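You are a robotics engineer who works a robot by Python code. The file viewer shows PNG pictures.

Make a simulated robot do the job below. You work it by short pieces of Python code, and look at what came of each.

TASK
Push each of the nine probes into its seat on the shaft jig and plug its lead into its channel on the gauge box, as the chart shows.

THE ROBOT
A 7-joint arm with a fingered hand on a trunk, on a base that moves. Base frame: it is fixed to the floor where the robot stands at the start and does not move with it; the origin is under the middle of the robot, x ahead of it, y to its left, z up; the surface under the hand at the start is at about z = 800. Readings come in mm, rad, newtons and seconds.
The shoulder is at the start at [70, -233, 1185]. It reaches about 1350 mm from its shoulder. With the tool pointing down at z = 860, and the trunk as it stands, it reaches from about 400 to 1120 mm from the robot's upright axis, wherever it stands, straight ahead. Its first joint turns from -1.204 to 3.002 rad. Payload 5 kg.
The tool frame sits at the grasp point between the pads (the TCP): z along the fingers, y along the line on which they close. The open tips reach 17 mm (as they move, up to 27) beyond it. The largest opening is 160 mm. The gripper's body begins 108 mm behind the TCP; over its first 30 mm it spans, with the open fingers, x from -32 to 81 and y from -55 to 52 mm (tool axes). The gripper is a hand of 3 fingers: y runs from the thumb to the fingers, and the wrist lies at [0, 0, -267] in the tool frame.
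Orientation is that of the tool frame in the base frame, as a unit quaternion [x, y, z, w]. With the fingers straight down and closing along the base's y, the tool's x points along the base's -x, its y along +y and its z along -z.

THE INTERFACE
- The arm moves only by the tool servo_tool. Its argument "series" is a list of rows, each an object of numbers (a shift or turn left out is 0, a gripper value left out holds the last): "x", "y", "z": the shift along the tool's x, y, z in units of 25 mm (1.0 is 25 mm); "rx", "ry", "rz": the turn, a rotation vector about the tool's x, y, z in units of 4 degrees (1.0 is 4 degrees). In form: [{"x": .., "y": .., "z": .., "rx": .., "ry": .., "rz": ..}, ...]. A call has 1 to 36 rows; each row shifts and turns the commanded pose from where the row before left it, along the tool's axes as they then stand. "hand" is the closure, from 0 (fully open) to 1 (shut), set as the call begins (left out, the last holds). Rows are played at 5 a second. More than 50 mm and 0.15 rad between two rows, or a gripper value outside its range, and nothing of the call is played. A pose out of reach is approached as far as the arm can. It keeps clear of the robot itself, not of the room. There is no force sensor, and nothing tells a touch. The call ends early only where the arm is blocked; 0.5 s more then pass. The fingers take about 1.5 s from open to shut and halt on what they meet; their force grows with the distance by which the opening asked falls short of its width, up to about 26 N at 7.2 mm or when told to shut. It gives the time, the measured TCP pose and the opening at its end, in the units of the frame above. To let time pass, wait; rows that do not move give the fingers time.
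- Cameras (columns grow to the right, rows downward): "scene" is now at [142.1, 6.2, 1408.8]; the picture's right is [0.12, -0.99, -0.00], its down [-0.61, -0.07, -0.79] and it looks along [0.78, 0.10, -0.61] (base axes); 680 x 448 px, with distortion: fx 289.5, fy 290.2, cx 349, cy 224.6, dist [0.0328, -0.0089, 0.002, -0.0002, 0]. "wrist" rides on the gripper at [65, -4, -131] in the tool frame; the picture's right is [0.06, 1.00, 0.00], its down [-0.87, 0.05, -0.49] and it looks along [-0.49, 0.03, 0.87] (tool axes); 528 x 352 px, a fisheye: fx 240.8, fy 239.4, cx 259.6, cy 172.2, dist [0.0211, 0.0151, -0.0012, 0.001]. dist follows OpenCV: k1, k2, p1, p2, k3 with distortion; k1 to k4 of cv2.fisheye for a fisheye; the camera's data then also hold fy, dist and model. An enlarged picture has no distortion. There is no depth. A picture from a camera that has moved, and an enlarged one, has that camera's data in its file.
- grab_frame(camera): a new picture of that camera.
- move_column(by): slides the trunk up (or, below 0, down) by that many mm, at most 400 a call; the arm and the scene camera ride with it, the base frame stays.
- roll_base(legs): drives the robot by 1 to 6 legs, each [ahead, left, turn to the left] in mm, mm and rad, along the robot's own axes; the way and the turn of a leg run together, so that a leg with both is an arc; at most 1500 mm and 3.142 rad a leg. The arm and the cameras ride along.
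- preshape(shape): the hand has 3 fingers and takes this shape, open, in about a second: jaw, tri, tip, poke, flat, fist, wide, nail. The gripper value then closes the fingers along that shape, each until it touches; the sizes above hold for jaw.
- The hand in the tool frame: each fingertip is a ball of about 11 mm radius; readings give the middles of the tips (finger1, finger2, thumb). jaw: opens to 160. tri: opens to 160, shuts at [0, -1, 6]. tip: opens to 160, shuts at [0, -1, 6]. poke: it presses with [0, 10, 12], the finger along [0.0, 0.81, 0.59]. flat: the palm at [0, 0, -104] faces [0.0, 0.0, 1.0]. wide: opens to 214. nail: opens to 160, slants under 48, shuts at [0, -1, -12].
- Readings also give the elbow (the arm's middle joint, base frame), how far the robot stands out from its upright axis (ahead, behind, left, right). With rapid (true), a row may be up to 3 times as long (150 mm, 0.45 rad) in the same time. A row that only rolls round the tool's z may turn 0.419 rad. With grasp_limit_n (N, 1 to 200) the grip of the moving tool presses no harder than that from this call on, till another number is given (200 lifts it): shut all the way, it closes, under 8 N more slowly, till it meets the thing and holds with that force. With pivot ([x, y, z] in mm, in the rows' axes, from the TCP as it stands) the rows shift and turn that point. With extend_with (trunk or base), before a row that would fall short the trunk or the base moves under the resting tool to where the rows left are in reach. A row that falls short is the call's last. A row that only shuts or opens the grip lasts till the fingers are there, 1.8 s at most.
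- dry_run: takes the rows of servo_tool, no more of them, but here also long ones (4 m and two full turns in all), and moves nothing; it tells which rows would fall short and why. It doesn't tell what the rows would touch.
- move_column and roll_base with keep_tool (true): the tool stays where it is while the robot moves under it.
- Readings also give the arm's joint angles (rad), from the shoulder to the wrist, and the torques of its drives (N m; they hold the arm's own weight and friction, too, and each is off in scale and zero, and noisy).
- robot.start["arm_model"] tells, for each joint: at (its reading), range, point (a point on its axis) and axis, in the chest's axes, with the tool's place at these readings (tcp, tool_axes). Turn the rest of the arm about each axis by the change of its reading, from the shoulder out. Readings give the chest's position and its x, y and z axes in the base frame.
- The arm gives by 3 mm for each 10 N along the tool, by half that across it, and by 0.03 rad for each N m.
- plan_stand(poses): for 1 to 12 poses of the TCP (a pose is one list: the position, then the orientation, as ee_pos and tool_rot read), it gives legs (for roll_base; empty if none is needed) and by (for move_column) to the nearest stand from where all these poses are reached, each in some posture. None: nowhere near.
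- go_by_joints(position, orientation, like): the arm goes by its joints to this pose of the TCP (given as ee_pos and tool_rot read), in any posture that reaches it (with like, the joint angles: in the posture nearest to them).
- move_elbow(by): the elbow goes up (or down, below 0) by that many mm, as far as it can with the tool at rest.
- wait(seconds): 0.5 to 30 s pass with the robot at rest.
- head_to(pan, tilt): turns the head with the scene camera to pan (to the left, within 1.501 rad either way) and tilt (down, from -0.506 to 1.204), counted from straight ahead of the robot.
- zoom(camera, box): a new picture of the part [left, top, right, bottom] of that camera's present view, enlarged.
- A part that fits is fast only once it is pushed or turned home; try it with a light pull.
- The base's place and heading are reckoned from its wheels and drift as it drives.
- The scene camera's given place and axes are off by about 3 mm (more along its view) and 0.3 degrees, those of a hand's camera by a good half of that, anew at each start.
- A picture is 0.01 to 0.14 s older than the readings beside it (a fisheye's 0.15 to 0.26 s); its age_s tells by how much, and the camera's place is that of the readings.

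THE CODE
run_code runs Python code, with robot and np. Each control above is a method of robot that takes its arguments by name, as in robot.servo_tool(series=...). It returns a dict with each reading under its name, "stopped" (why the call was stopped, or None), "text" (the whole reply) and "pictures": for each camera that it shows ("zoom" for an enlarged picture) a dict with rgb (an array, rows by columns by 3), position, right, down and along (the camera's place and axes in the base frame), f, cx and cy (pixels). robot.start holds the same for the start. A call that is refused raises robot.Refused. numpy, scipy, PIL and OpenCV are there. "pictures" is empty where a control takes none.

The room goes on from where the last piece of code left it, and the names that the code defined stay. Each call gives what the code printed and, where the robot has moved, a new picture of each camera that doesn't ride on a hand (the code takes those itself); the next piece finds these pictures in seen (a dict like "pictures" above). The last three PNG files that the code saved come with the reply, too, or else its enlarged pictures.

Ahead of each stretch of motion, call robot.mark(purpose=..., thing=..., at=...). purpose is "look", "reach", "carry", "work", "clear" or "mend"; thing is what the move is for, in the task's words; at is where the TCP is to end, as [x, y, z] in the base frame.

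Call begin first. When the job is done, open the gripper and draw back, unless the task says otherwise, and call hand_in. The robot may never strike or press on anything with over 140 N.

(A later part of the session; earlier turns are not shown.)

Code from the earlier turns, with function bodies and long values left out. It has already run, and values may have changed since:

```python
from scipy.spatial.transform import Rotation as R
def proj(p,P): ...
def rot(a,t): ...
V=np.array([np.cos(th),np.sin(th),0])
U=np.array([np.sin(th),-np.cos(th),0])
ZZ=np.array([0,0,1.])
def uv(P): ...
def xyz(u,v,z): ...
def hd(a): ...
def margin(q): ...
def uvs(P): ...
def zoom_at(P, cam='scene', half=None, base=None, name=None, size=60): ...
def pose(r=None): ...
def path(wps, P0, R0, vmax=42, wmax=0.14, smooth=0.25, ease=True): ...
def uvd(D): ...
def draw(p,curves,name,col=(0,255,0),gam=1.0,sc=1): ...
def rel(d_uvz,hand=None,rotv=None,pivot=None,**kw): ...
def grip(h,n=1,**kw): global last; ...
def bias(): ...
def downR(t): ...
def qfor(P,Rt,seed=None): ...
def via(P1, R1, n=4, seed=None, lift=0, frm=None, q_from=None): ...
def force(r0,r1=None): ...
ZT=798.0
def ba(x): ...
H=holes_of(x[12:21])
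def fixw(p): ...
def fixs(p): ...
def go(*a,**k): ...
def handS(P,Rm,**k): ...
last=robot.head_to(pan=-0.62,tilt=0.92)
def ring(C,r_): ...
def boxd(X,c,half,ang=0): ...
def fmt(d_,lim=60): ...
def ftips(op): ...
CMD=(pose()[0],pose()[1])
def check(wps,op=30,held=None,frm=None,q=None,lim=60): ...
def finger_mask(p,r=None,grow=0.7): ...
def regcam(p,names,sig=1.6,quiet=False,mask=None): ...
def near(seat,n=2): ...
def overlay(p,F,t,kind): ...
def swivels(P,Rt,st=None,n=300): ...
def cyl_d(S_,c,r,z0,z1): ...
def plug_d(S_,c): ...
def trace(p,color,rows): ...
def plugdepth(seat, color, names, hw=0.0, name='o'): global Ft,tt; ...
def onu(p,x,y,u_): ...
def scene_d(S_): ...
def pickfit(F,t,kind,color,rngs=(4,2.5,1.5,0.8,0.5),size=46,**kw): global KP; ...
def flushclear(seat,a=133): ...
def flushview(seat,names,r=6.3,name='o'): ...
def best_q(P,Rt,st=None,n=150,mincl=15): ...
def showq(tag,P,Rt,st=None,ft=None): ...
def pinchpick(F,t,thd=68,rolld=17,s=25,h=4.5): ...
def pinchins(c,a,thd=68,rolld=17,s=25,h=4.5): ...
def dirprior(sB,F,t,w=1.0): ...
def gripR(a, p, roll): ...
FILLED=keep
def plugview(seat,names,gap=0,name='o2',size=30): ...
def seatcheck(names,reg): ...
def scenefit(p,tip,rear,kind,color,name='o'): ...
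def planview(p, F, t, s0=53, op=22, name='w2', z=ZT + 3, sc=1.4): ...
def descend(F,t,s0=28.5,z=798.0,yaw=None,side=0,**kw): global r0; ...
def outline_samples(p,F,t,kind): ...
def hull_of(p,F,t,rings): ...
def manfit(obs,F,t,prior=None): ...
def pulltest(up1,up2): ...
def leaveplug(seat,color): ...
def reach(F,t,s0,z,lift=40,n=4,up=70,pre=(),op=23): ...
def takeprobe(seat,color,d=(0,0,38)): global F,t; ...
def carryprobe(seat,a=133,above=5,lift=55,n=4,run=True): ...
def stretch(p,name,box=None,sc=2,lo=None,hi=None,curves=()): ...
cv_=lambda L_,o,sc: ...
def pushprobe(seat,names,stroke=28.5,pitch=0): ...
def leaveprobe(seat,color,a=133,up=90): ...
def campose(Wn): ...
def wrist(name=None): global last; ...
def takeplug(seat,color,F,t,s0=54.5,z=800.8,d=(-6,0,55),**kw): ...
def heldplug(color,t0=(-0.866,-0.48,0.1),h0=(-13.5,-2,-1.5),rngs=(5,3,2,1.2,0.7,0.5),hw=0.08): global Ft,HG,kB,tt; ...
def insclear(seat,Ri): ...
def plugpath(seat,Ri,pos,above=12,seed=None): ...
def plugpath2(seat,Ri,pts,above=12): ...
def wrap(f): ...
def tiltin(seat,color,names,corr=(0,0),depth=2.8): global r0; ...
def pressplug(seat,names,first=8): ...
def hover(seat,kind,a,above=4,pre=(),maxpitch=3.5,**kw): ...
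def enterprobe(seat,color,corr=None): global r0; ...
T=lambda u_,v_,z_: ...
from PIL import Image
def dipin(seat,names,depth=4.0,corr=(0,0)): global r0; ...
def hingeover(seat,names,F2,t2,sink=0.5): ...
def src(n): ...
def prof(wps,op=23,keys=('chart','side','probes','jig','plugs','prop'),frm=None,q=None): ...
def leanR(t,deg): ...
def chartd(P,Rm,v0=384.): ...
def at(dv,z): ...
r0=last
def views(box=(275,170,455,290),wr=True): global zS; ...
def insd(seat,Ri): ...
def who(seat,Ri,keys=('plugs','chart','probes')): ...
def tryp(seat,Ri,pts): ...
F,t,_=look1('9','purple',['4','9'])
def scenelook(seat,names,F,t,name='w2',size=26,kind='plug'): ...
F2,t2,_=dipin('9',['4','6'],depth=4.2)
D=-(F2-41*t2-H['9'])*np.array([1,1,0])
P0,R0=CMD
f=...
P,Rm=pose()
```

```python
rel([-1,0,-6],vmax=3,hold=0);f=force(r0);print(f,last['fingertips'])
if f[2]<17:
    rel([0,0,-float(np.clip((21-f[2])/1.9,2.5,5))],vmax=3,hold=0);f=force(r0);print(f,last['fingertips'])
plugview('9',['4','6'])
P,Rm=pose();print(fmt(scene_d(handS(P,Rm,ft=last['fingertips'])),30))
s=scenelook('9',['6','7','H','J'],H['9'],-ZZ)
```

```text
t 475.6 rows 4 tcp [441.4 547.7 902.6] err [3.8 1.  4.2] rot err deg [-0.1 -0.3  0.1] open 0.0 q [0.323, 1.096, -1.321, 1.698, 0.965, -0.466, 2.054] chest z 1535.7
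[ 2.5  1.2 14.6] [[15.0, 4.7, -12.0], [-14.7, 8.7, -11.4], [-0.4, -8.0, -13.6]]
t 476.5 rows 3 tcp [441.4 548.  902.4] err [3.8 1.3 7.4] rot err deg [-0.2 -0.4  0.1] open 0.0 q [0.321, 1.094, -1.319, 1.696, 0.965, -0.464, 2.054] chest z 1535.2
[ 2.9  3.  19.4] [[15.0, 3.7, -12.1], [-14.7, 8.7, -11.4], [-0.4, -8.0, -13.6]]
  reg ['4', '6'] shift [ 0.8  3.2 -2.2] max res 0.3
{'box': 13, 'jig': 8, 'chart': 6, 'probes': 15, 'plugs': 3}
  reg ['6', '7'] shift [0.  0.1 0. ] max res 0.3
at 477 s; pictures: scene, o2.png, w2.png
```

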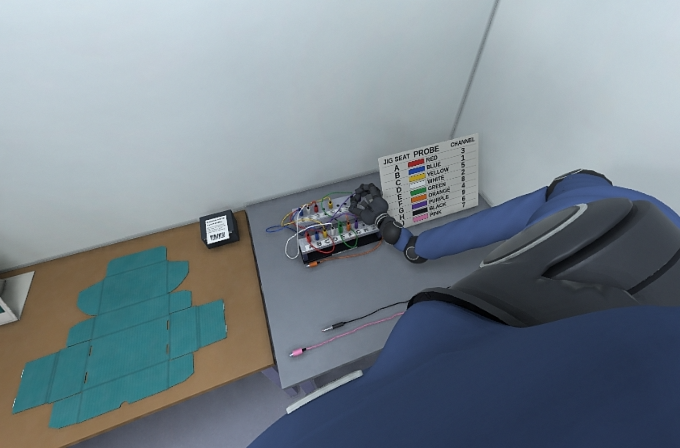

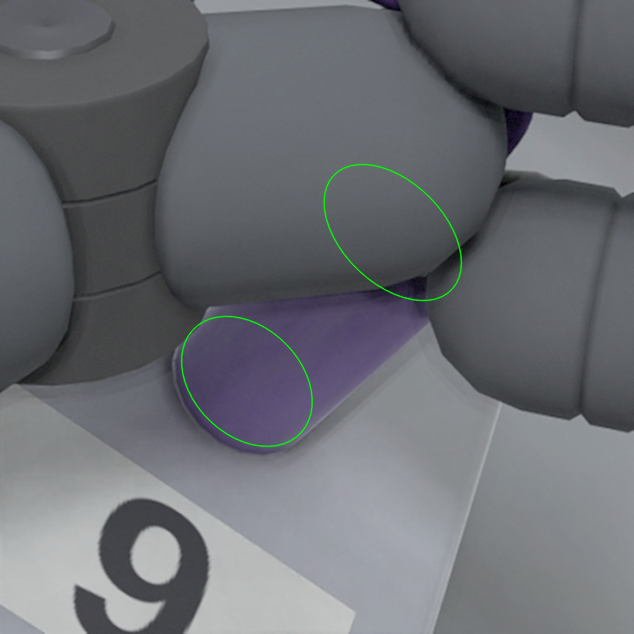

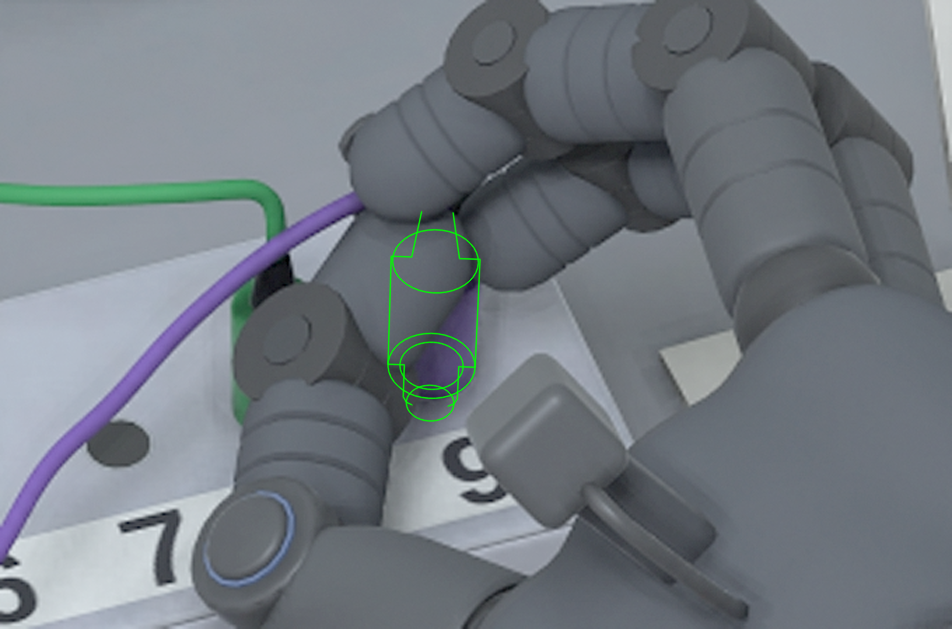

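```python
pulltest(9,4);plugview('9',['4','6'])
P,Rm=pose()
for op in (0,8,12,16,22):
    print(op,fmt(scene_d(handS(P,Rm,ft=ftips(op))),20),[fmt(scene_d(handS(P+d,Rm,ft=ftips(op))),20) for d in (-Rm[:,2]*25+ZZ*8-U*3,-Rm[:,2]*45+ZZ*35-U*8,-Rm[:,2]*55+ZZ*90-U*20)])
```

```text
unloaded [2.2 2.4 0.5] [441.1 547.7 904. ]
pull [ 1.6  1.5 -1.3] [439.8 547.5 906.2]
  reg ['4', '6'] shift [ 0.1  2.9 -2. ] max res 0.6
0 {'box': 15, 'jig': 10, 'chart': 5, 'probes': 15, 'plugs': 3} [{'jig': 17, 'chart': -2, 'probes': 13}, {'chart': 13, 'probes': 8}, {}]
8 {'box': 14, 'jig': 10, 'chart': 5, 'probes': 15, 'plugs': 2} [{'jig': 16, 'chart': -4, 'probes': 13}, {'chart': 11, 'probes': 6}, {}]
12 {'box': 13, 'jig': 10, 'chart': 4, 'probes': 15, 'plugs': 2} [{'jig': 15, 'chart': -5, 'probes': 12}, {'chart': 10, 'probes': 5}, {}]
16 {'box': 13, 'jig': 10, 'chart': 4, 'probes': 15, 'plugs': 2} [{'jig': 14, 'chart': -6, 'probes': 12}, {'chart': 9, 'probes': 5}, {}]
22 {'box': 12, 'jig': 10, 'chart': 3, 'probes': 15, 'plugs': 1} [{'jig': 14, 'chart': -7, 'probes': 11}, {'chart': 8, 'probes': 3}, {}]
at 478 s; pictures: scene, o2.png
```

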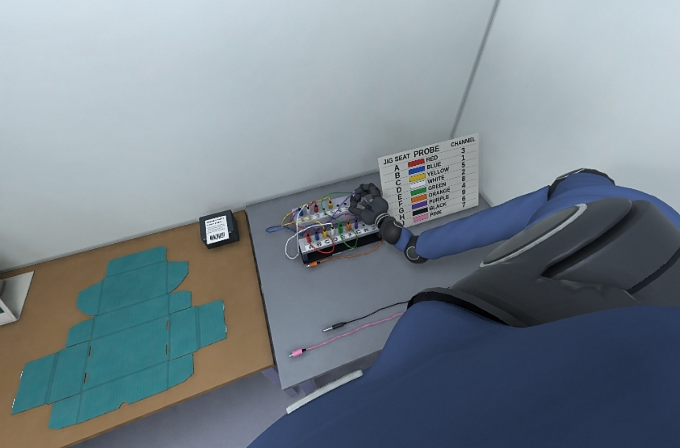

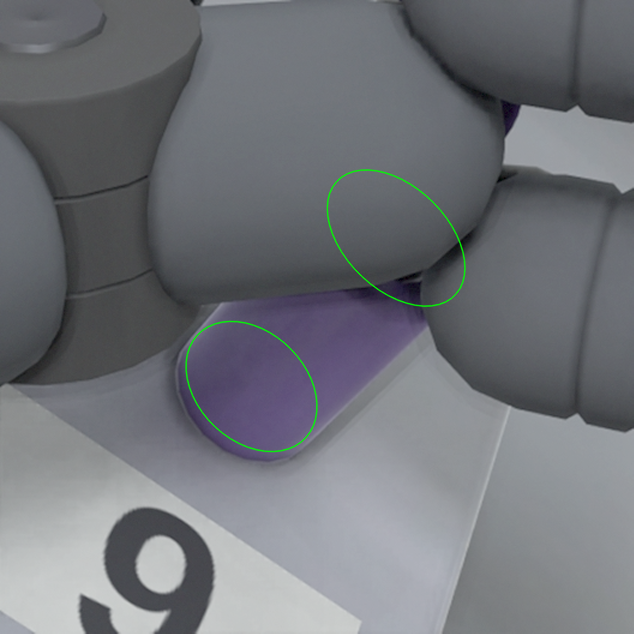

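```python
FILLED.add('9');P0,R0=CMD;b=bias();print(uvd(b))
def ret(ds): return [(P0+U*d[0]+V*d[1]+ZZ*d[2],R0) for d in ds]
wr=ret([(-4,-9,6),(-11,-19,18),(-18,-32,45),(-28,-45,100)])
pp=path(wr,P0,R0,vmax=5,wmax=0.1,ease=False)
for P,Rm in pp[::2]: print(uv(P+b).round(),fmt(scene_d(handS(P+b,Rm,ft=ftips(13))),20))
```

```text
[ 3.4  1.3 -1.5]
[439. 544. 907.] {'box': 16, 'jig': 13, 'chart': 3, 'probes': 14, 'plugs': 5}
[436. 537. 913.] {'jig': 17, 'chart': 4, 'probes': 13, 'plugs': 12}
[432. 531. 920.] {'chart': 5, 'probes': 9, 'plugs': 18}
[429. 527. 927.] {'chart': 6, 'probes': 6}
[426. 523. 936.] {'chart': 9, 'probes': 4}
[424. 518. 945.] {'chart': 13, 'probes': 4}
[422. 515. 953.] {'chart': 19, 'probes': 8}
[421. 513. 963.] {'probes': 14}
[419. 511. 972.] {}
[417. 508. 981.] {}
[415. 506. 991.] {}
[ 414.  504. 1000.] {}
at 478 s; pictures: none, as the robot has not moved
```

```python
wr=ret([(-4.5,-8,8),(-9,-14,24),(-14,-23,55),(-26,-42,110)])
pp=path(wr,P0,R0,vmax=5,wmax=0.1,ease=False);dm={}
for P,Rm in pp:
    for k_,v_ in scene_d(handS(P+b,Rm,ft=ftips(13))).items(): dm[k_]=min(dm.get(k_,1e9),v_)
print(fmt(dm,20))
if dm['chart']>2.5 and dm['probes']>6:
    robot.mark(purpose='clear',thing='purple plug',at=[float(x) for x in wr[-1][0]])
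    grip(0.915,grasp_limit_n=24)
    r0=last;go(wr,vmax=14,hold=1);print(force(r0))
    w=views()
```

```text
{'box': 17, 'jig': 14, 'chart': 3, 'probes': 13, 'plugs': 5}
t 479.4 open 13.4 [[15.7, 16.1, -11.6], [-15.4, 17.1, -11.6], [0.1, -18.9, -14.2]] tcp [439.5 547.2 906.4] tq [20.89, 28.5, 13.94, 7.94, 2.83, 0.96, 0.48] None
t 481.9 rows 12 tcp [ 414.9  504.4 1015.7] err [ 3.3 -0.4 -0.4] rot err deg [ 0.  -0.   0.2] open 13.5 q [0.307, 1.218, -1.285, 2.004, 1.026, -0.593, 1.901] chest z 1534.5
[ 0.2  4.1 -0.5]
at 482 s; pictures: scene, z.png, w.png
```

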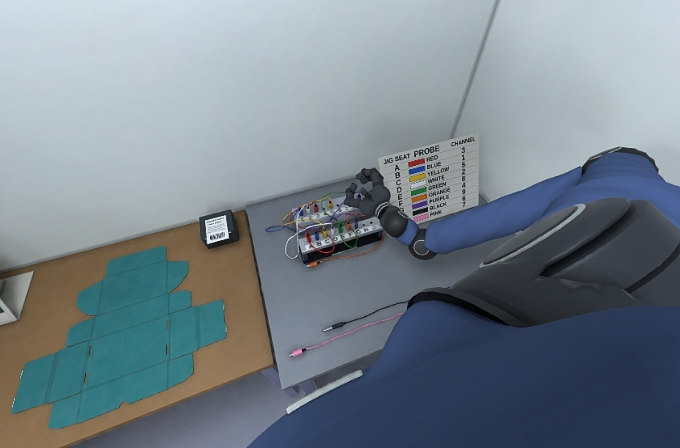

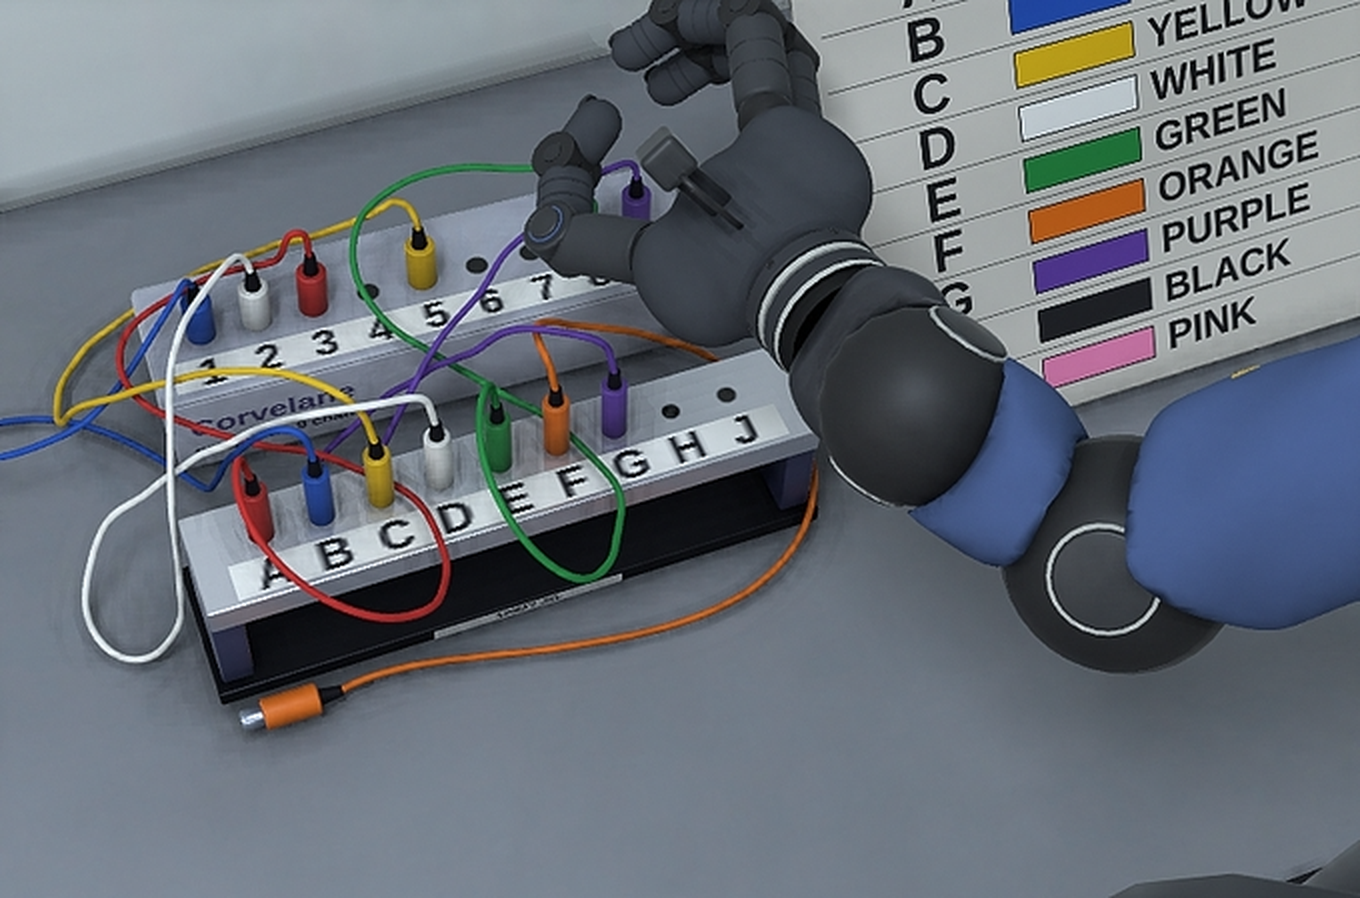

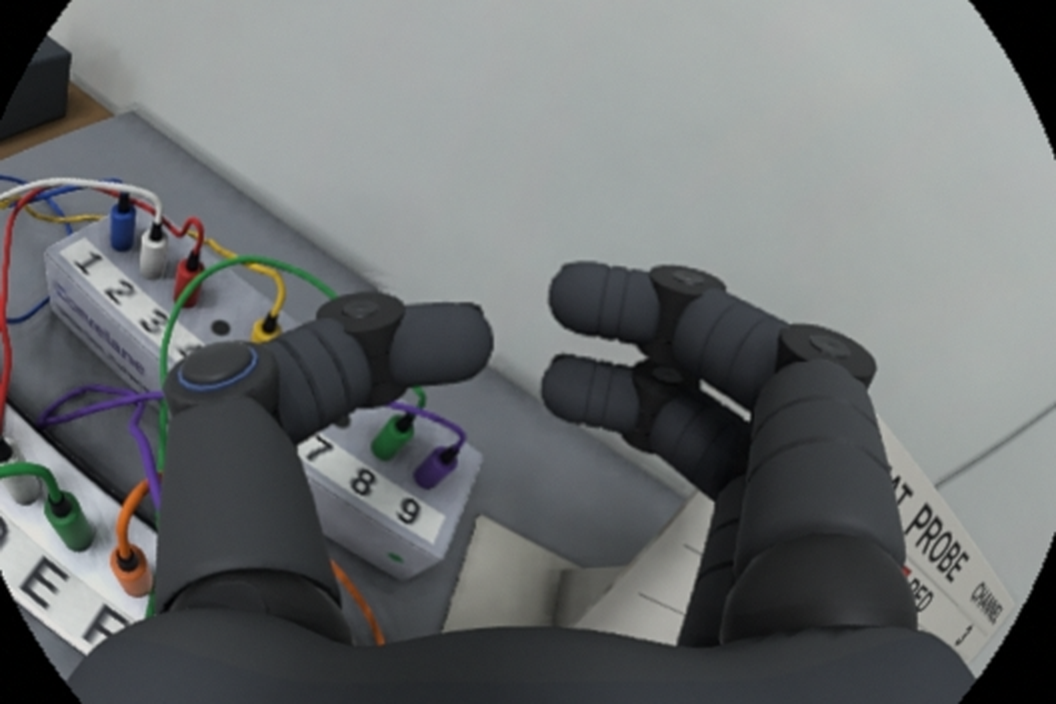

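```python
F,t=scenefit(zS,(240/2,718/2),(341/2,688/2),'plug','orange');FO,tO=F,t
s=fixs(zoom_at(xyz(205,372,815),'scene',size=60))
cs=[proj(s,np.array([xyz(u,375,z) for u in (159,260)])) for z in (798,804,808,863,875.4)]
draw(s,cs,'w2',gam=0.55,sc=1.7)
```

```text
fit F [175.7 356.8 806. ] t [-1.0, 0.016, -0.0] yaw 179.1 n [161] ball [0] rms 0.12
at 482 s; pictures: o.png, w2.png
```

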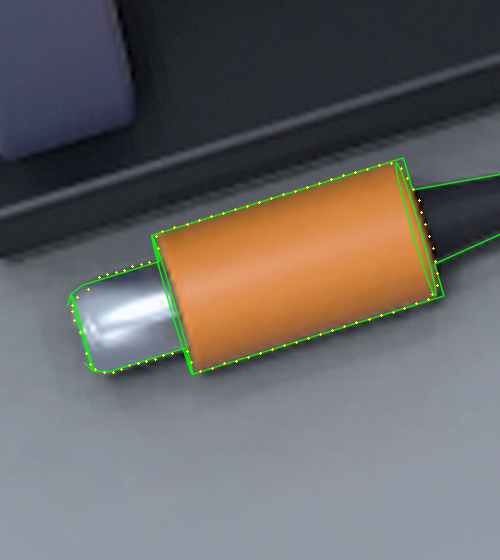

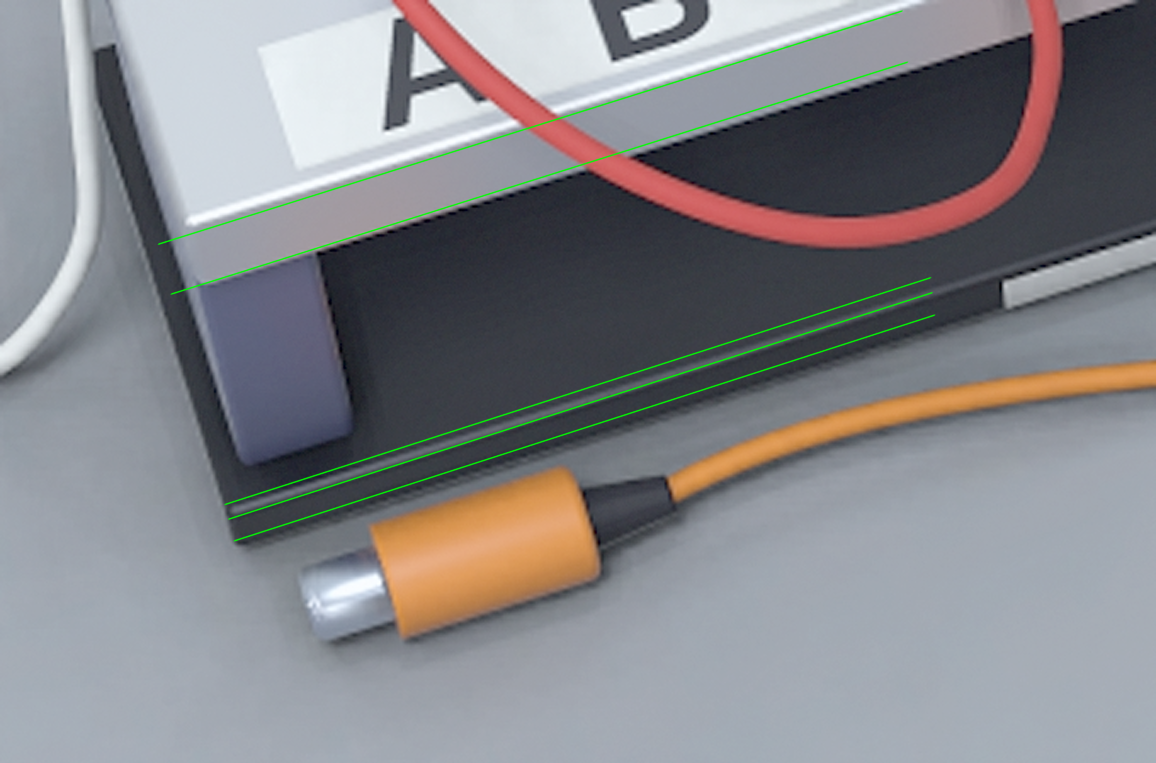

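```python
def jigd(S_):
    X=uvs(S_[:,:3]);r_=S_[:,3]
    return dict(base=(boxd(X,(320,409,803),(161,35.5,5),-0.6)-r_).min(),top=(boxd(X,(320,404,869.2),(157,29.5,6.2),-0.6)-r_).min(),post=(boxd(X,(173,405,835),(9,23,30))-r_).min(),table=(X[:,2]-ZT-r_).min())
res=[]
for op in (60,80,100,130):
    ft=ftips(op);th=np.array(ft[2])
    for a in (30,45,60,75):
        for p_ in (50,60,70):
            for ro in (0,-10,-20,-30):
                Rr=gripR(a,p_,ro);P=xyz(209,371.5,ZT+23.5)-Rr@th;S_=handS(P,Rr,ft=ft);d=jigd(S_)
                P2=xyz(218,295,ZT+13.5)-Rr@th;S2=handS(P2,Rr,ft=ft);tb=(uvs(S2[:36,:3])[:,2]-ZT-S2[:36,3]).min()
                ang=np.degrees(R.from_matrix(Rr@downR(hd(170)).T).magnitude())
                if d['top']>8 and d['base']>1.5 and tb>7 and jigd(S2)['table']>1.5: res.append((ang,op,a,p_,ro,fmt(d,30),round(tb)))
res.sort(key=lambda r:r[0])
for r in res[:20]: print(round(r[0]),r[1:])
```

```text
75 (130, 45, 50, -10, {'base': 2, 'top': 11, 'post': 12, 'table': 12}, 11)
84 (100, 45, 50, -20, {'base': 2, 'top': 9, 'post': 9, 'table': 12}, 21)
84 (130, 45, 50, -20, {'base': 2, 'top': 12, 'post': 12, 'table': 12}, 28)
85 (130, 60, 60, -10, {'base': 2, 'top': 9, 'post': 15, 'table': 12}, 9)
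88 (100, 60, 50, -10, {'base': 2, 'top': 13, 'post': 13, 'table': 12}, 8)
88 (130, 60, 50, -10, {'base': 2, 'top': 15, 'post': 16, 'table': 12}, 11)
92 (60, 45, 50, -30, {'base': 2, 'top': 8, 'post': 7, 'table': 12}, 22)
92 (80, 45, 50, -30, {'base': 2, 'top': 9, 'post': 8, 'table': 12}, 28)
92 (100, 45, 50, -30, {'base': 2, 'top': 11, 'post': 10, 'table': 12}, 34)
92 (130, 45, 50, -30, {'base': 2, 'top': 12, 'post': 12, 'table': 12}, 44)
94 (100, 60, 60, -20, {'base': 2, 'top': 9, 'post': 13, 'table': 12}, 17)
94 (130, 60, 60, -20, {'base': 2, 'top': 10, 'post': 15, 'table': 12}, 22)
97 (80, 60, 50, -20, {'base': 2, 'top': 9, 'post': 12, 'table': 12}, 17)
97 (100, 60, 50, -20, {'base': 2, 'top': 11, 'post': 14, 'table': 12}, 21)
97 (130, 60, 50, -20, {'base': 2, 'top': 15, 'post': 16, 'table': 12}, 28)
at 482 s; pictures: none, as the robot has not moved
```

```python
Rr=gripR(58,50,-15);th=np.array(ftips(100)[2]);print(th)
def ballP(u,v,h): return xyz(u,v,ZT+h)-Rr@th
P0,R0=CMD
wps=[(xyz(350,400,1070),gripR(90,25,-28)),(xyz(265,300,980),gripR(70,42,-20)),(ballP(205,325,80),Rr),(ballP(209,352,46),Rr)]
check(wps,op=100,lim=70)
for w_ in wps: print(uv(w_[0]))
go(wps,dry=True,wmax=0.148);
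check([(ballP(218,295,13.5),Rr)],op=100,frm=wps[-1],q=qfor(*wps[-1])[0])
print(best_q(wps[-1][0],Rr)[:2])
```

```text
[  0.  -61.5   5.5]
rows 12 hand {'table': 35, 'jig': 11, 'chart': 41, 'probes': 52} arm {} joint margin 0.05 q end [-0.19, -0.14, -0.18, 2.04, 1.35, -0.83, 0.78] elbow [ 253. -259.  984.]
[ 350.  400. 1070.]
[265. 300. 980.]
[260.  300.9 892.4]
[264.  327.9 858.4]
dry 12 would fall short: row 9, 10 (row 9: the arm would meet the robot's body; short by 31.0 mm and 0.122 rad; another posture of the arm reaches the last pose; with extend_with the robot looks for a place from which the rows are in reach)
fingertips at the last pose, as now bent (base frame): [[833.0, 164.0, 879.0], [810.0, 164.0, 861.0], [826.0, 200.0, 865.0]]
rows 3 hand {'table': 2, 'jig': 23} arm {} joint margin 0.11 q end [-0.32, -0.08, -0.25, 2.06, 1.29, -0.81, 0.95] elbow [ 303. -317.  993.]
(np.float64(0.29326215861816896), array([ 0.1,  0.7, -0.8,  2.1, -0.6, -1.7, -2.7]))
at 482 s; pictures: scene
```

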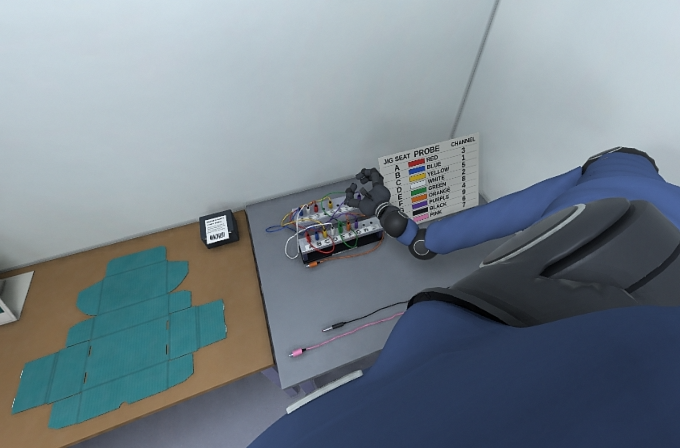

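```python
def tiltR(yaw,b,k): return rot(np.cross(-ZZ,hd(b)),np.radians(k))@downR(hd(yaw))
print(uvd(tiltR(120,90,30)[:,2]*100))
res=[]
for op in (80,100,130,160):
    ft=ftips(op);th=np.array(ft[2])
    for yaw in (100,115,130,145):
        for b_ in range(90,200,15):
            for k_ in (25,35,45,55):
                Rr=tiltR(yaw,b_,k_);P=xyz(209,371.5,ZT+23.5)-Rr@th;S_=handS(P,Rr,ft=ft);d=jigd(S_)
                P2=xyz(218,295,ZT+13.5)-Rr@th;S2=handS(P2,Rr,ft=ft);X=uvs(S2[:,:3])[:,2]-ZT-S2[:,3];tb=min(X[:36].min(),X[54:].min())
                ang=np.degrees(R.from_matrix(Rr@downR(hd(165)).T).magnitude())
                if d['top']>7 and d['base']>1.5 and d['post']>7 and tb>6 and X.min()>1.5: res.append((ang,op,yaw,b_,k_,fmt(d,30),round(tb)))
res.sort(key=lambda r:r[0])
for r in res[:22]:
    Rr=tiltR(*r[2:5]);th=np.array(ftips(r[1])[2]);q,e=qfor(xyz(209,371.5,ZT+23.5)-Rr@th,Rr,[1.0,0.8,-1.8,1.8,-0.8,-0.3,0.8])
    print(round(r[0]),r[1:],q.round(2),round(e,1),round(margin(q),2))
```

```text
[  0.   50.  -86.6]
49 (160, 145, 165, 45, {'base': 2, 'top': 9, 'post': 17, 'table': 12}, 38) [ 0.9  1.1 -1.9  2.  -0.1 -0.2 -0.3] 0.0 0.52
49 (160, 130, 150, 35, {'base': 2, 'top': 9, 'post': 17, 'table': 12}, 31) [ 1.   1.1 -1.9  2.1 -0.2 -0.5 -0. ] 0.0 0.46
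56 (130, 130, 150, 45, {'base': 2, 'top': 8, 'post': 17, 'table': 12}, 30) [ 0.9  1.1 -1.9  2.   0.1 -0.4 -0.2] 0.0 0.49
56 (160, 130, 150, 45, {'base': 2, 'top': 13, 'post': 17, 'table': 12}, 38) [ 0.9  1.1 -1.9  2.   0.1 -0.4 -0.2] 0.0 0.47
58 (160, 145, 165, 55, {'base': 2, 'top': 12, 'post': 17, 'table': 12}, 43) [ 0.8  1.2 -1.9  1.9  0.1  0.  -0.4] 0.0 0.57
60 (130, 115, 135, 35, {'base': 2, 'top': 9, 'post': 17, 'table': 12}, 25) [ 0.9  1.  -1.8  2.1 -0.1 -0.7  0.2] 0.0 0.46
60 (160, 115, 135, 35, {'base': 2, 'top': 11, 'post': 17, 'table': 12}, 31) [ 0.9  1.  -1.8  2.1 -0.2 -0.7  0.2] 0.0 0.45
60 (160, 115, 150, 35, {'base': 2, 'top': 7, 'post': 17, 'table': 12}, 56) [ 0.9  1.  -1.8  2.  -0.3 -0.5  0.3] 0.0 0.47
64 (100, 130, 150, 55, {'base': 2, 'top': 8, 'post': 17, 'table': 12}, 26) [ 0.8  1.1 -1.9  1.9  0.3 -0.2 -0.3] 0.0 0.56
64 (130, 130, 150, 55, {'base': 2, 'top': 13, 'post': 17, 'table': 12}, 35) [ 0.8  1.1 -1.9  2.   0.3 -0.2 -0.3] 0.0 0.54
64 (160, 130, 150, 55, {'base': 2, 'top': 17, 'post': 17, 'table': 12}, 43) [ 0.8  1.1 -1.9  2.   0.3 -0.2 -0.3] 0.0 0.51
64 (160, 130, 165, 55, {'base': 2, 'top': 10, 'post': 17, 'table': 12}, 70) [ 0.8  1.2 -1.8  2.   0.1  0.  -0.1] 0.2 0.56
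66 (80, 115, 135, 45, {'base': 2, 'top': 9, 'post': 17, 'table': 12}, 18) [ 0.8  1.1 -1.9  2.   0.2 -0.6 -0.1] 0.0 0.49
66 (100, 115, 135, 45, {'base': 2, 'top': 11, 'post': 17, 'table': 12}, 23) [ 0.8  1.1 -1.9  2.   0.2 -0.6 -0.1] 0.0 0.48
66 (130, 115, 135, 45, {'base': 2, 'top': 14, 'post': 17, 'table': 12}, 30) [ 0.8  1.1 -1.9  2.   0.2 -0.6 -0.1] 0.0 0.46
66 (160, 115, 135, 45, {'base': 2, 'top': 16, 'post': 17, 'table': 12}, 38) [ 0.8  1.  -1.9  2.1  0.2 -0.7 -0.1] 0.0 0.45
66 (130, 115, 150, 45, {'base': 2, 'top': 8, 'post': 17, 'table': 12}, 56) [ 0.8  1.1 -1.8  2.   0.  -0.4  0.1] 0.0 0.49
66 (160, 115, 150, 45, {'base': 2, 'top': 11, 'post': 17, 'table': 12}, 69) [ 0.8  1.1 -1.8  2.   0.  -0.4  0.1] 0.0 0.47
69 (160, 100, 120, 25, {'base': 2, 'top': 8, 'post': 17, 'table': 12}, 24) [ 1.   0.8 -1.8  2.  -0.7 -0.8  0.8] 0.0 0.5
73 (80, 100, 135, 35, {'base': 2, 'top': 7, 'post': 17, 'table': 12}, 30) [ 0.9  1.  -1.8  2.  -0.2 -0.7  0.5] 0.1 0.48
73 (100, 100, 135, 35, {'base': 2, 'top': 8, 'post': 17, 'table': 12}, 37) [ 0.9  1.  -1.8  2.  -0.2 -0.7  0.5] 0.1 0.48
73 (130, 100, 135, 35, {'base': 2, 'top': 9, 'post': 17, 'table': 12}, 46) [ 0.9  1.  -1.8  2.  -0.2 -0.7  0.5] 0.1 0.47
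at 482 s; pictures: none, as the robot has not moved
```

```python
Rr=tiltR(122,142,45);th=np.array(ftips(130)[2]);print(th)
qb,e=qfor(ballP(209,352,46),Rr,[0.9,1.1,-1.9,2.0,0.1,-0.5,-0.1])
w_,qb=via(ballP(212,320,95),Rr,n=4,seed=qb,lift=70)
wps=[(a-V*d,b_) for (a,b_),d in zip(w_,[10,20,15,0])]+[(ballP(209,352,48),Rr)]
for a,b_ in wps: print(uv(a),uvd(b_[:,2]*100))
check(wps,op=130,lim=70)
go(wps,dry=True,wmax=0.148);
for u_,v_,h_ in [(209,352,48),(209,371,30),(209,371.5,23.5),(209,366,21),(209,360,15),(218,295,13.5)]:
    print((u_,v_,h_),fmt(jigd(handS(ballP(u_,v_,h_),Rr,ft=ftips(130))),40))
```

```text
[  0.  -76.5   5.5]
[ 347.8  436.6 1043.4] [-27.3  89.9 -34.3]
[ 283.9  368.5 1035.7] [-42.4  77.3 -47.1]
[220.1 315.4 993.1] [-52.3  61.3 -59.3]
[156.2 272.3 915.4] [-55.7  43.5 -70.7]
[153.2 304.3 868.4] [-55.7  43.5 -70.7]
rows 23 hand {'table': 36, 'jig': 11, 'chart': 28, 'probes': 38} arm {'side': 93} joint margin 0.20 q end [0.55, 1.12, -1.48, 2.11, 0.02, -0.55, -0.2] elbow [ 752.  100. 1302.]
dry 22 every row is in reach
fingertips at the last pose, as now bent (base frame): [[763.0, 280.0, 870.0], [781.0, 293.0, 890.0], [798.0, 262.0, 873.0]]
(209, 352, 48) {'base': 33, 'top': 17, 'post': 29, 'table': 36}
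(209, 371, 30) {'base': 9, 'top': 9, 'post': 18, 'table': 18}
(209, 371.5, 23.5) {'base': 2, 'top': 11, 'post': 17, 'table': 12}
(209, 366, 21) {'base': 2, 'top': 17, 'post': 20, 'table': 10}
(209, 360, 15) {'base': 4, 'top': 26, 'post': 23, 'table': 4}
(218, 295, 13.5) {'table': 2}
at 482 s; pictures: scene
```

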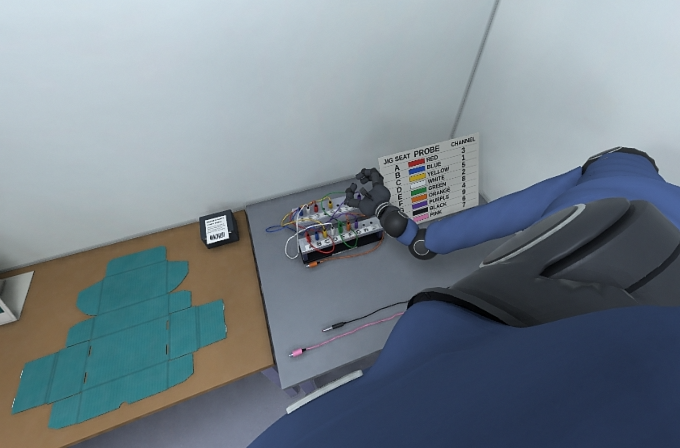

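```python
robot.mark(purpose='reach',thing='orange plug (to draw it away from the jig)',at=[float(x) for x in ballP(209,371,23)])
go(wps,hand=0.19,hold=2,wmax=0.148);print(last['fingertips'],uv(last['elbow']))
P,Rm=pose();th=np.array(last['fingertips'][2]);print('thumb',uv(P+Rm@th),fmt(jigd(handS(P,Rm,ft=last['fingertips'])),40))
w=wrist();Image.fromarray(w['rgb']).resize((1056,704),Image.LANCZOS).save('w.png')
k=fixw(zoom_at(xyz(205,360,815),'wrist',base=w,size=55))
draw(k,overlay(k,FO,tO,'plug')+[proj(k,np.array([xyz(u,374.5,z) for u in (159,260)])) for z in (798,808)],'w2',gam=0.55,sc=1.5)
s=fixs(zoom_at(xyz(205,350,830),'scene',size=90));draw(s,overlay(s,FO,tO,'plug'),'z',gam=0.6,sc=1.5)
```

```text
t 486.8 rows 24 tcp [155.7 305.4 867. ] err [ 2.4  1.1 -1.4] rot err deg [ 0.3 -0.4 -0.1] open 129.4 q [0.557, 1.126, -1.491, 2.121, 0.04, -0.557, -0.215] chest z 1534.1
[[14.2, 74.9, 6.1], [-14.9, 75.7, 7.5], [0.0, -75.9, 5.1]] [ 751.    99.1 1299.8]
thumb [211.2 352.6 845.2] {'base': 32, 'top': 17, 'post': 30, 'table': 36}
at 487 s; pictures: scene, w.png, w2.png, z.png
```

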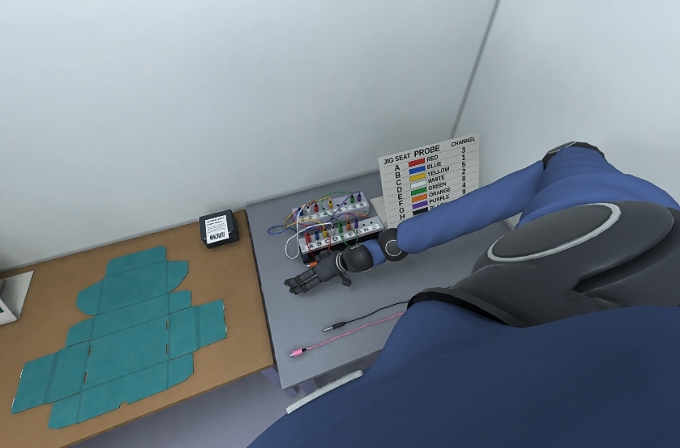

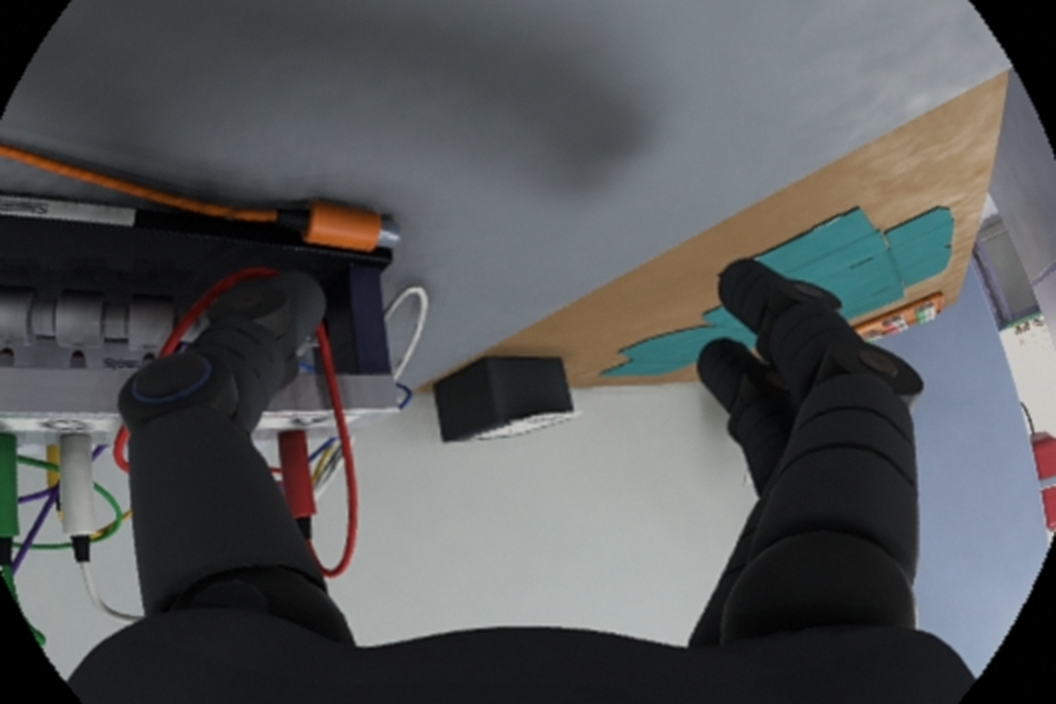

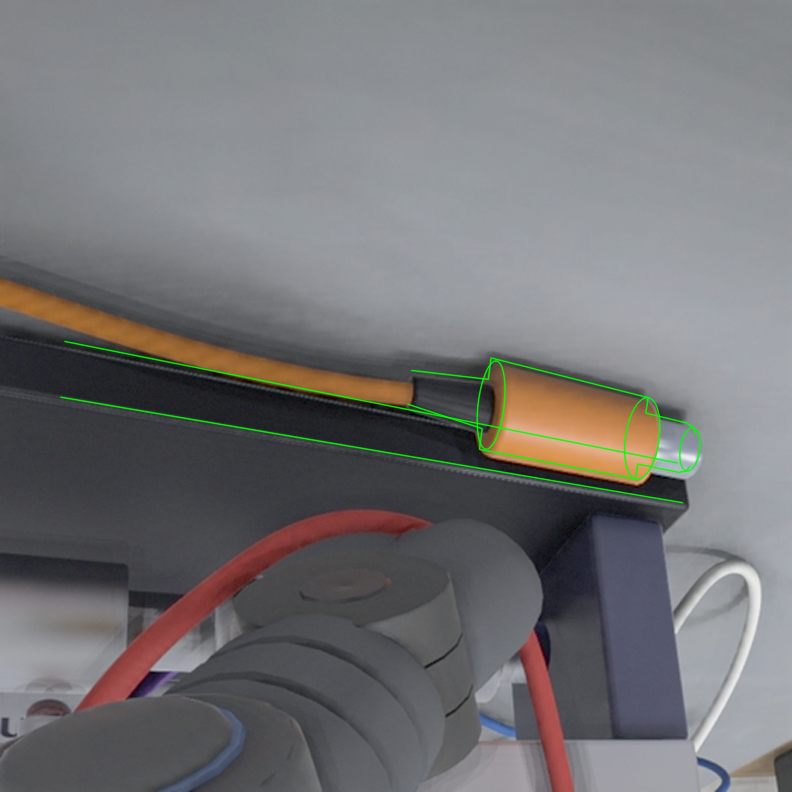

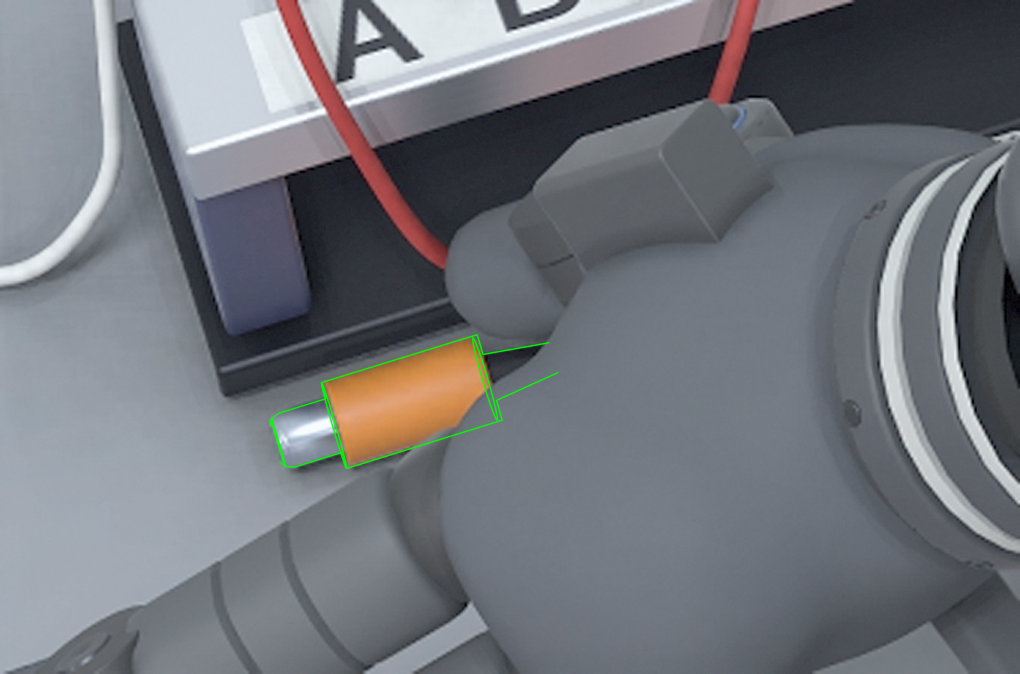

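```python
P,Rm=pose();OFF=(P+Rm@th)-(CMD[0]+Rr@th);print(uvd(OFF))
def ballP(u,v,h): return xyz(u,v,ZT+h)-Rr@th-OFF
robot.mark(purpose='mend',thing='red lead (slip the thumb off its loop)',at=[float(x) for x in ballP(209,325,31)])
go([(ballP(211,325,48),Rr),(ballP(209,320,38),Rr),(ballP(209,326,30),Rr)],vmax=12,hold=1)
def rakeview():
    P,Rm=pose();print('thumb',uv(P+Rm@np.array(last['fingertips'][2])),fmt(jigd(handS(P,Rm,ft=last['fingertips'])),40))
    w=wrist();k=fixw(zoom_at(P+Rm@th+V*15,'wrist',base=w,size=70));draw(k,[],'w2',gam=0.55,sc=1.5)
    s=fixs(zoom_at(xyz(205,350,830),'scene',size=100));draw(s,[],'z',gam=0.6,sc=1.5)
rakeview()
```

```text
[ 2.9  0.4 -2.3]
t 488.6 rows 7 tcp [153.9 279.2 849.6] err [ 3.3  0.7 -2.6] rot err deg [ 0.3 -0.3 -0.1] open 129.4 q [0.508, 1.11, -1.501, 2.122, 0.106, -0.569, -0.272] chest z 1534.1
thumb [209.4 326.4 827.7] {'table': 18}
at 489 s; pictures: scene, w2.png, z.png
```

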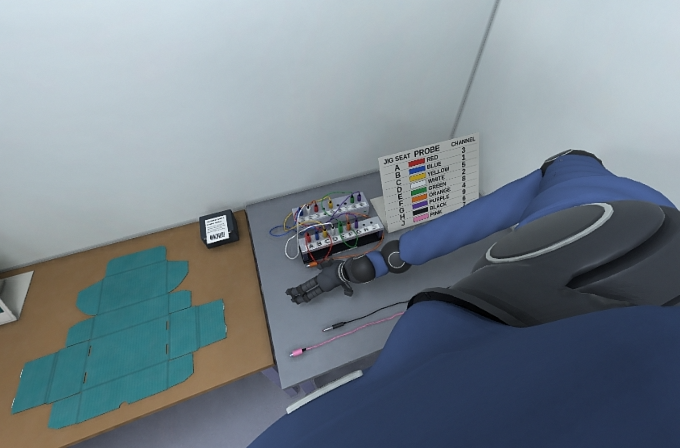

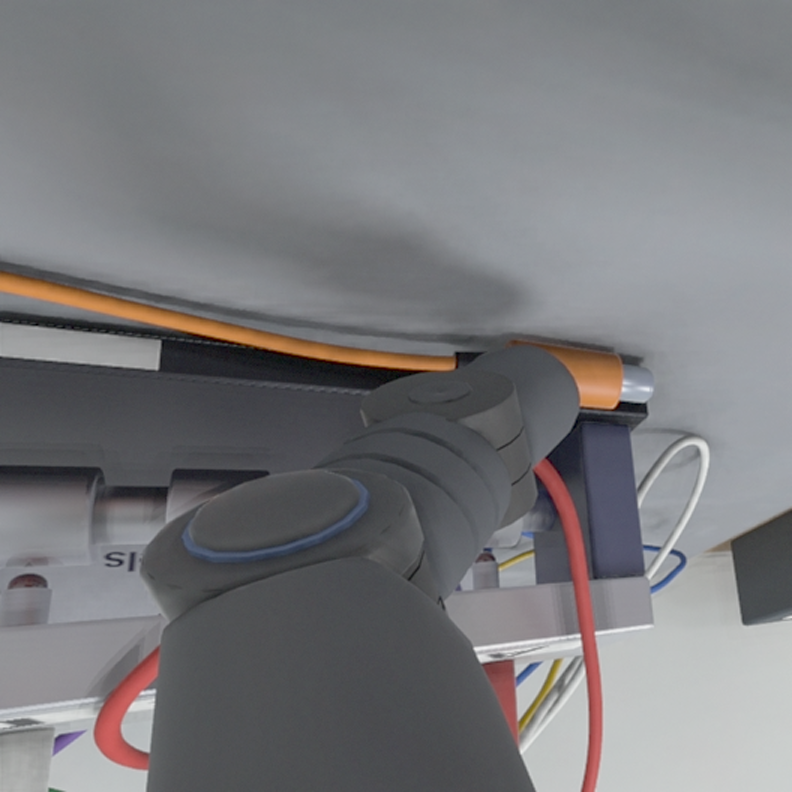

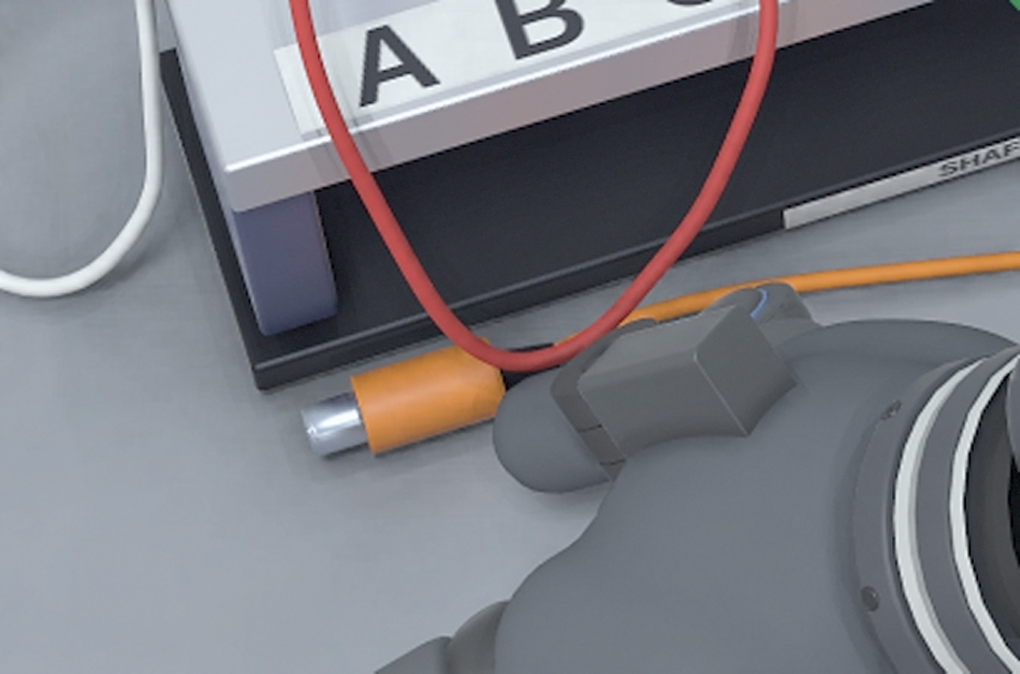

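```python
robot.mark(purpose='reach',thing='orange plug (to draw it away from the jig)',at=[float(x) for x in ballP(208,371,23)])
r0=last
go([(ballP(208,360,30),Rr),(ballP(208,371,28.5),Rr),(ballP(208,371.5,23.5),Rr)],vmax=10,hold=1);print(force(r0))
rakeview()
```

```text
t 490.3 rows 8 tcp [150.8 323.9 847.6] err [ 1.2 -0.1  1.9] rot err deg [-0.1 -1.  -0.3] open 129.1 q [0.565, 1.091, -1.492, 2.056, 0.038, -0.536, -0.218] chest z 1534.5
[ 2.3 -2.8  7.2]
thumb [206.5 371.4 826.7] {'base': 8, 'top': 9, 'post': 15, 'table': 17}
at 490 s; pictures: scene, w2.png, z.png
```

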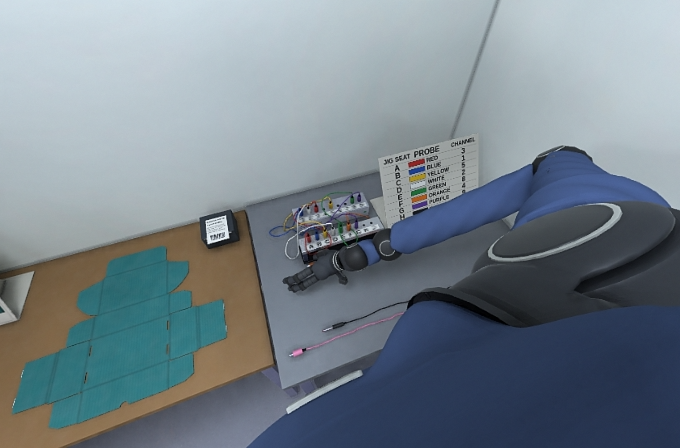

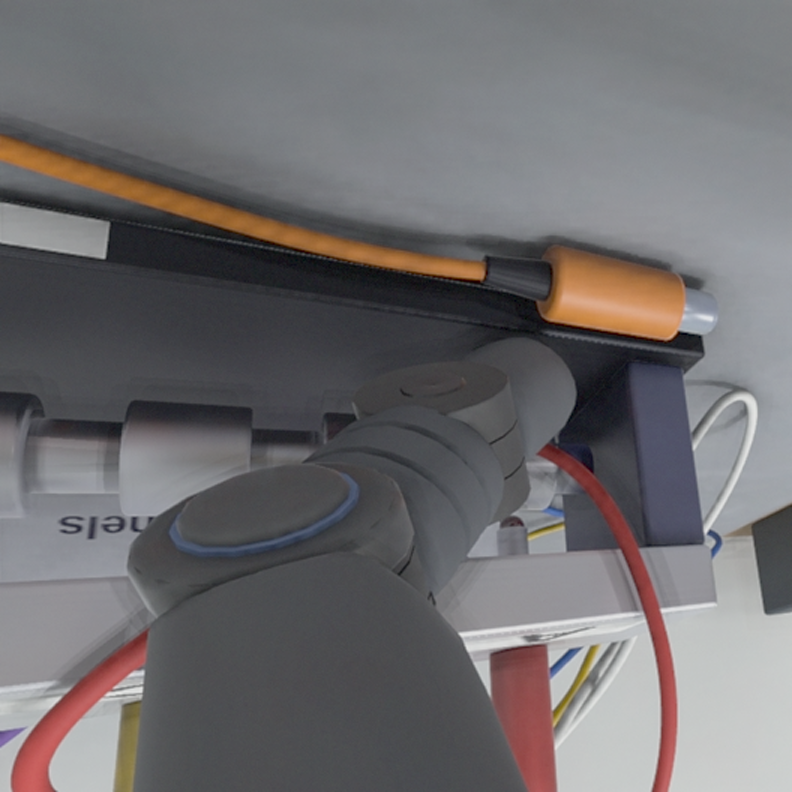

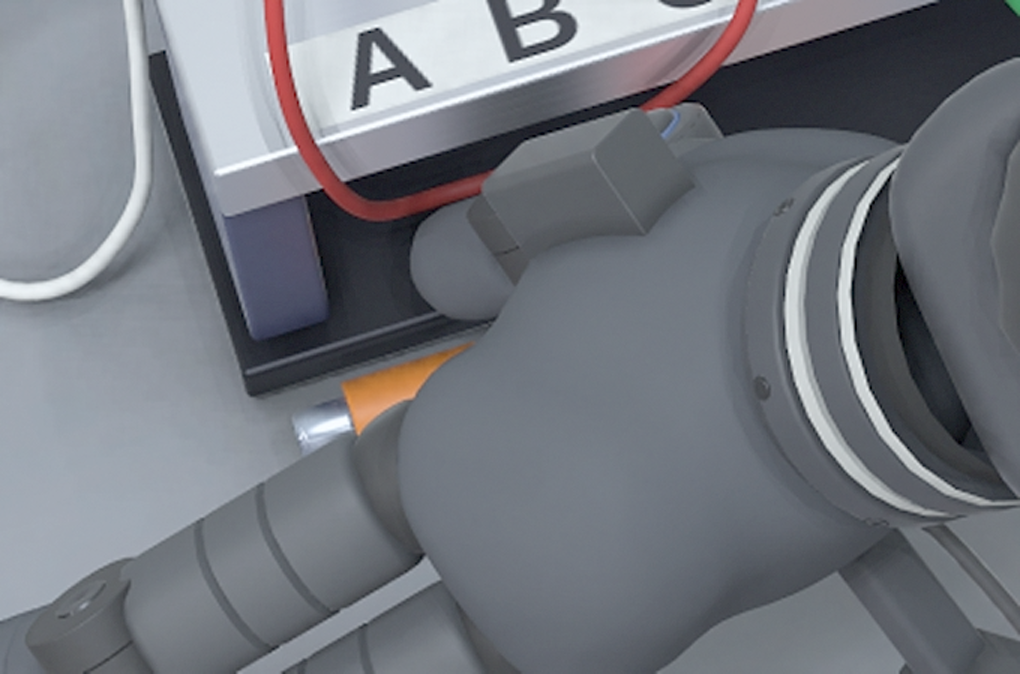

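```python
robot.mark(purpose='work',thing='draw orange plug away from the jig',at=[float(x) for x in ballP(218,295,14)])
go([(ballP(210,366,22),Rr),(ballP(210,360,18),Rr),(ballP(211,348,15.5),Rr)],vmax=6,hold=0);print(force(r0))
rakeview()
```

```text
t 492.0 rows 6 tcp [155.7 301.4 837.8] err [3.2 0.9 0.1] rot err deg [-0.  -0.4 -0.2] open 129.8 q [0.529, 1.093, -1.503, 2.065, 0.08, -0.538, -0.25] chest z 1535.3
[ 0.5 -0.6  0.9]
thumb [213.2 348.7 815.9] {'base': 16, 'top': 34, 'post': 34, 'table': 6}
at 492 s; pictures: scene, w2.png, z.png
```

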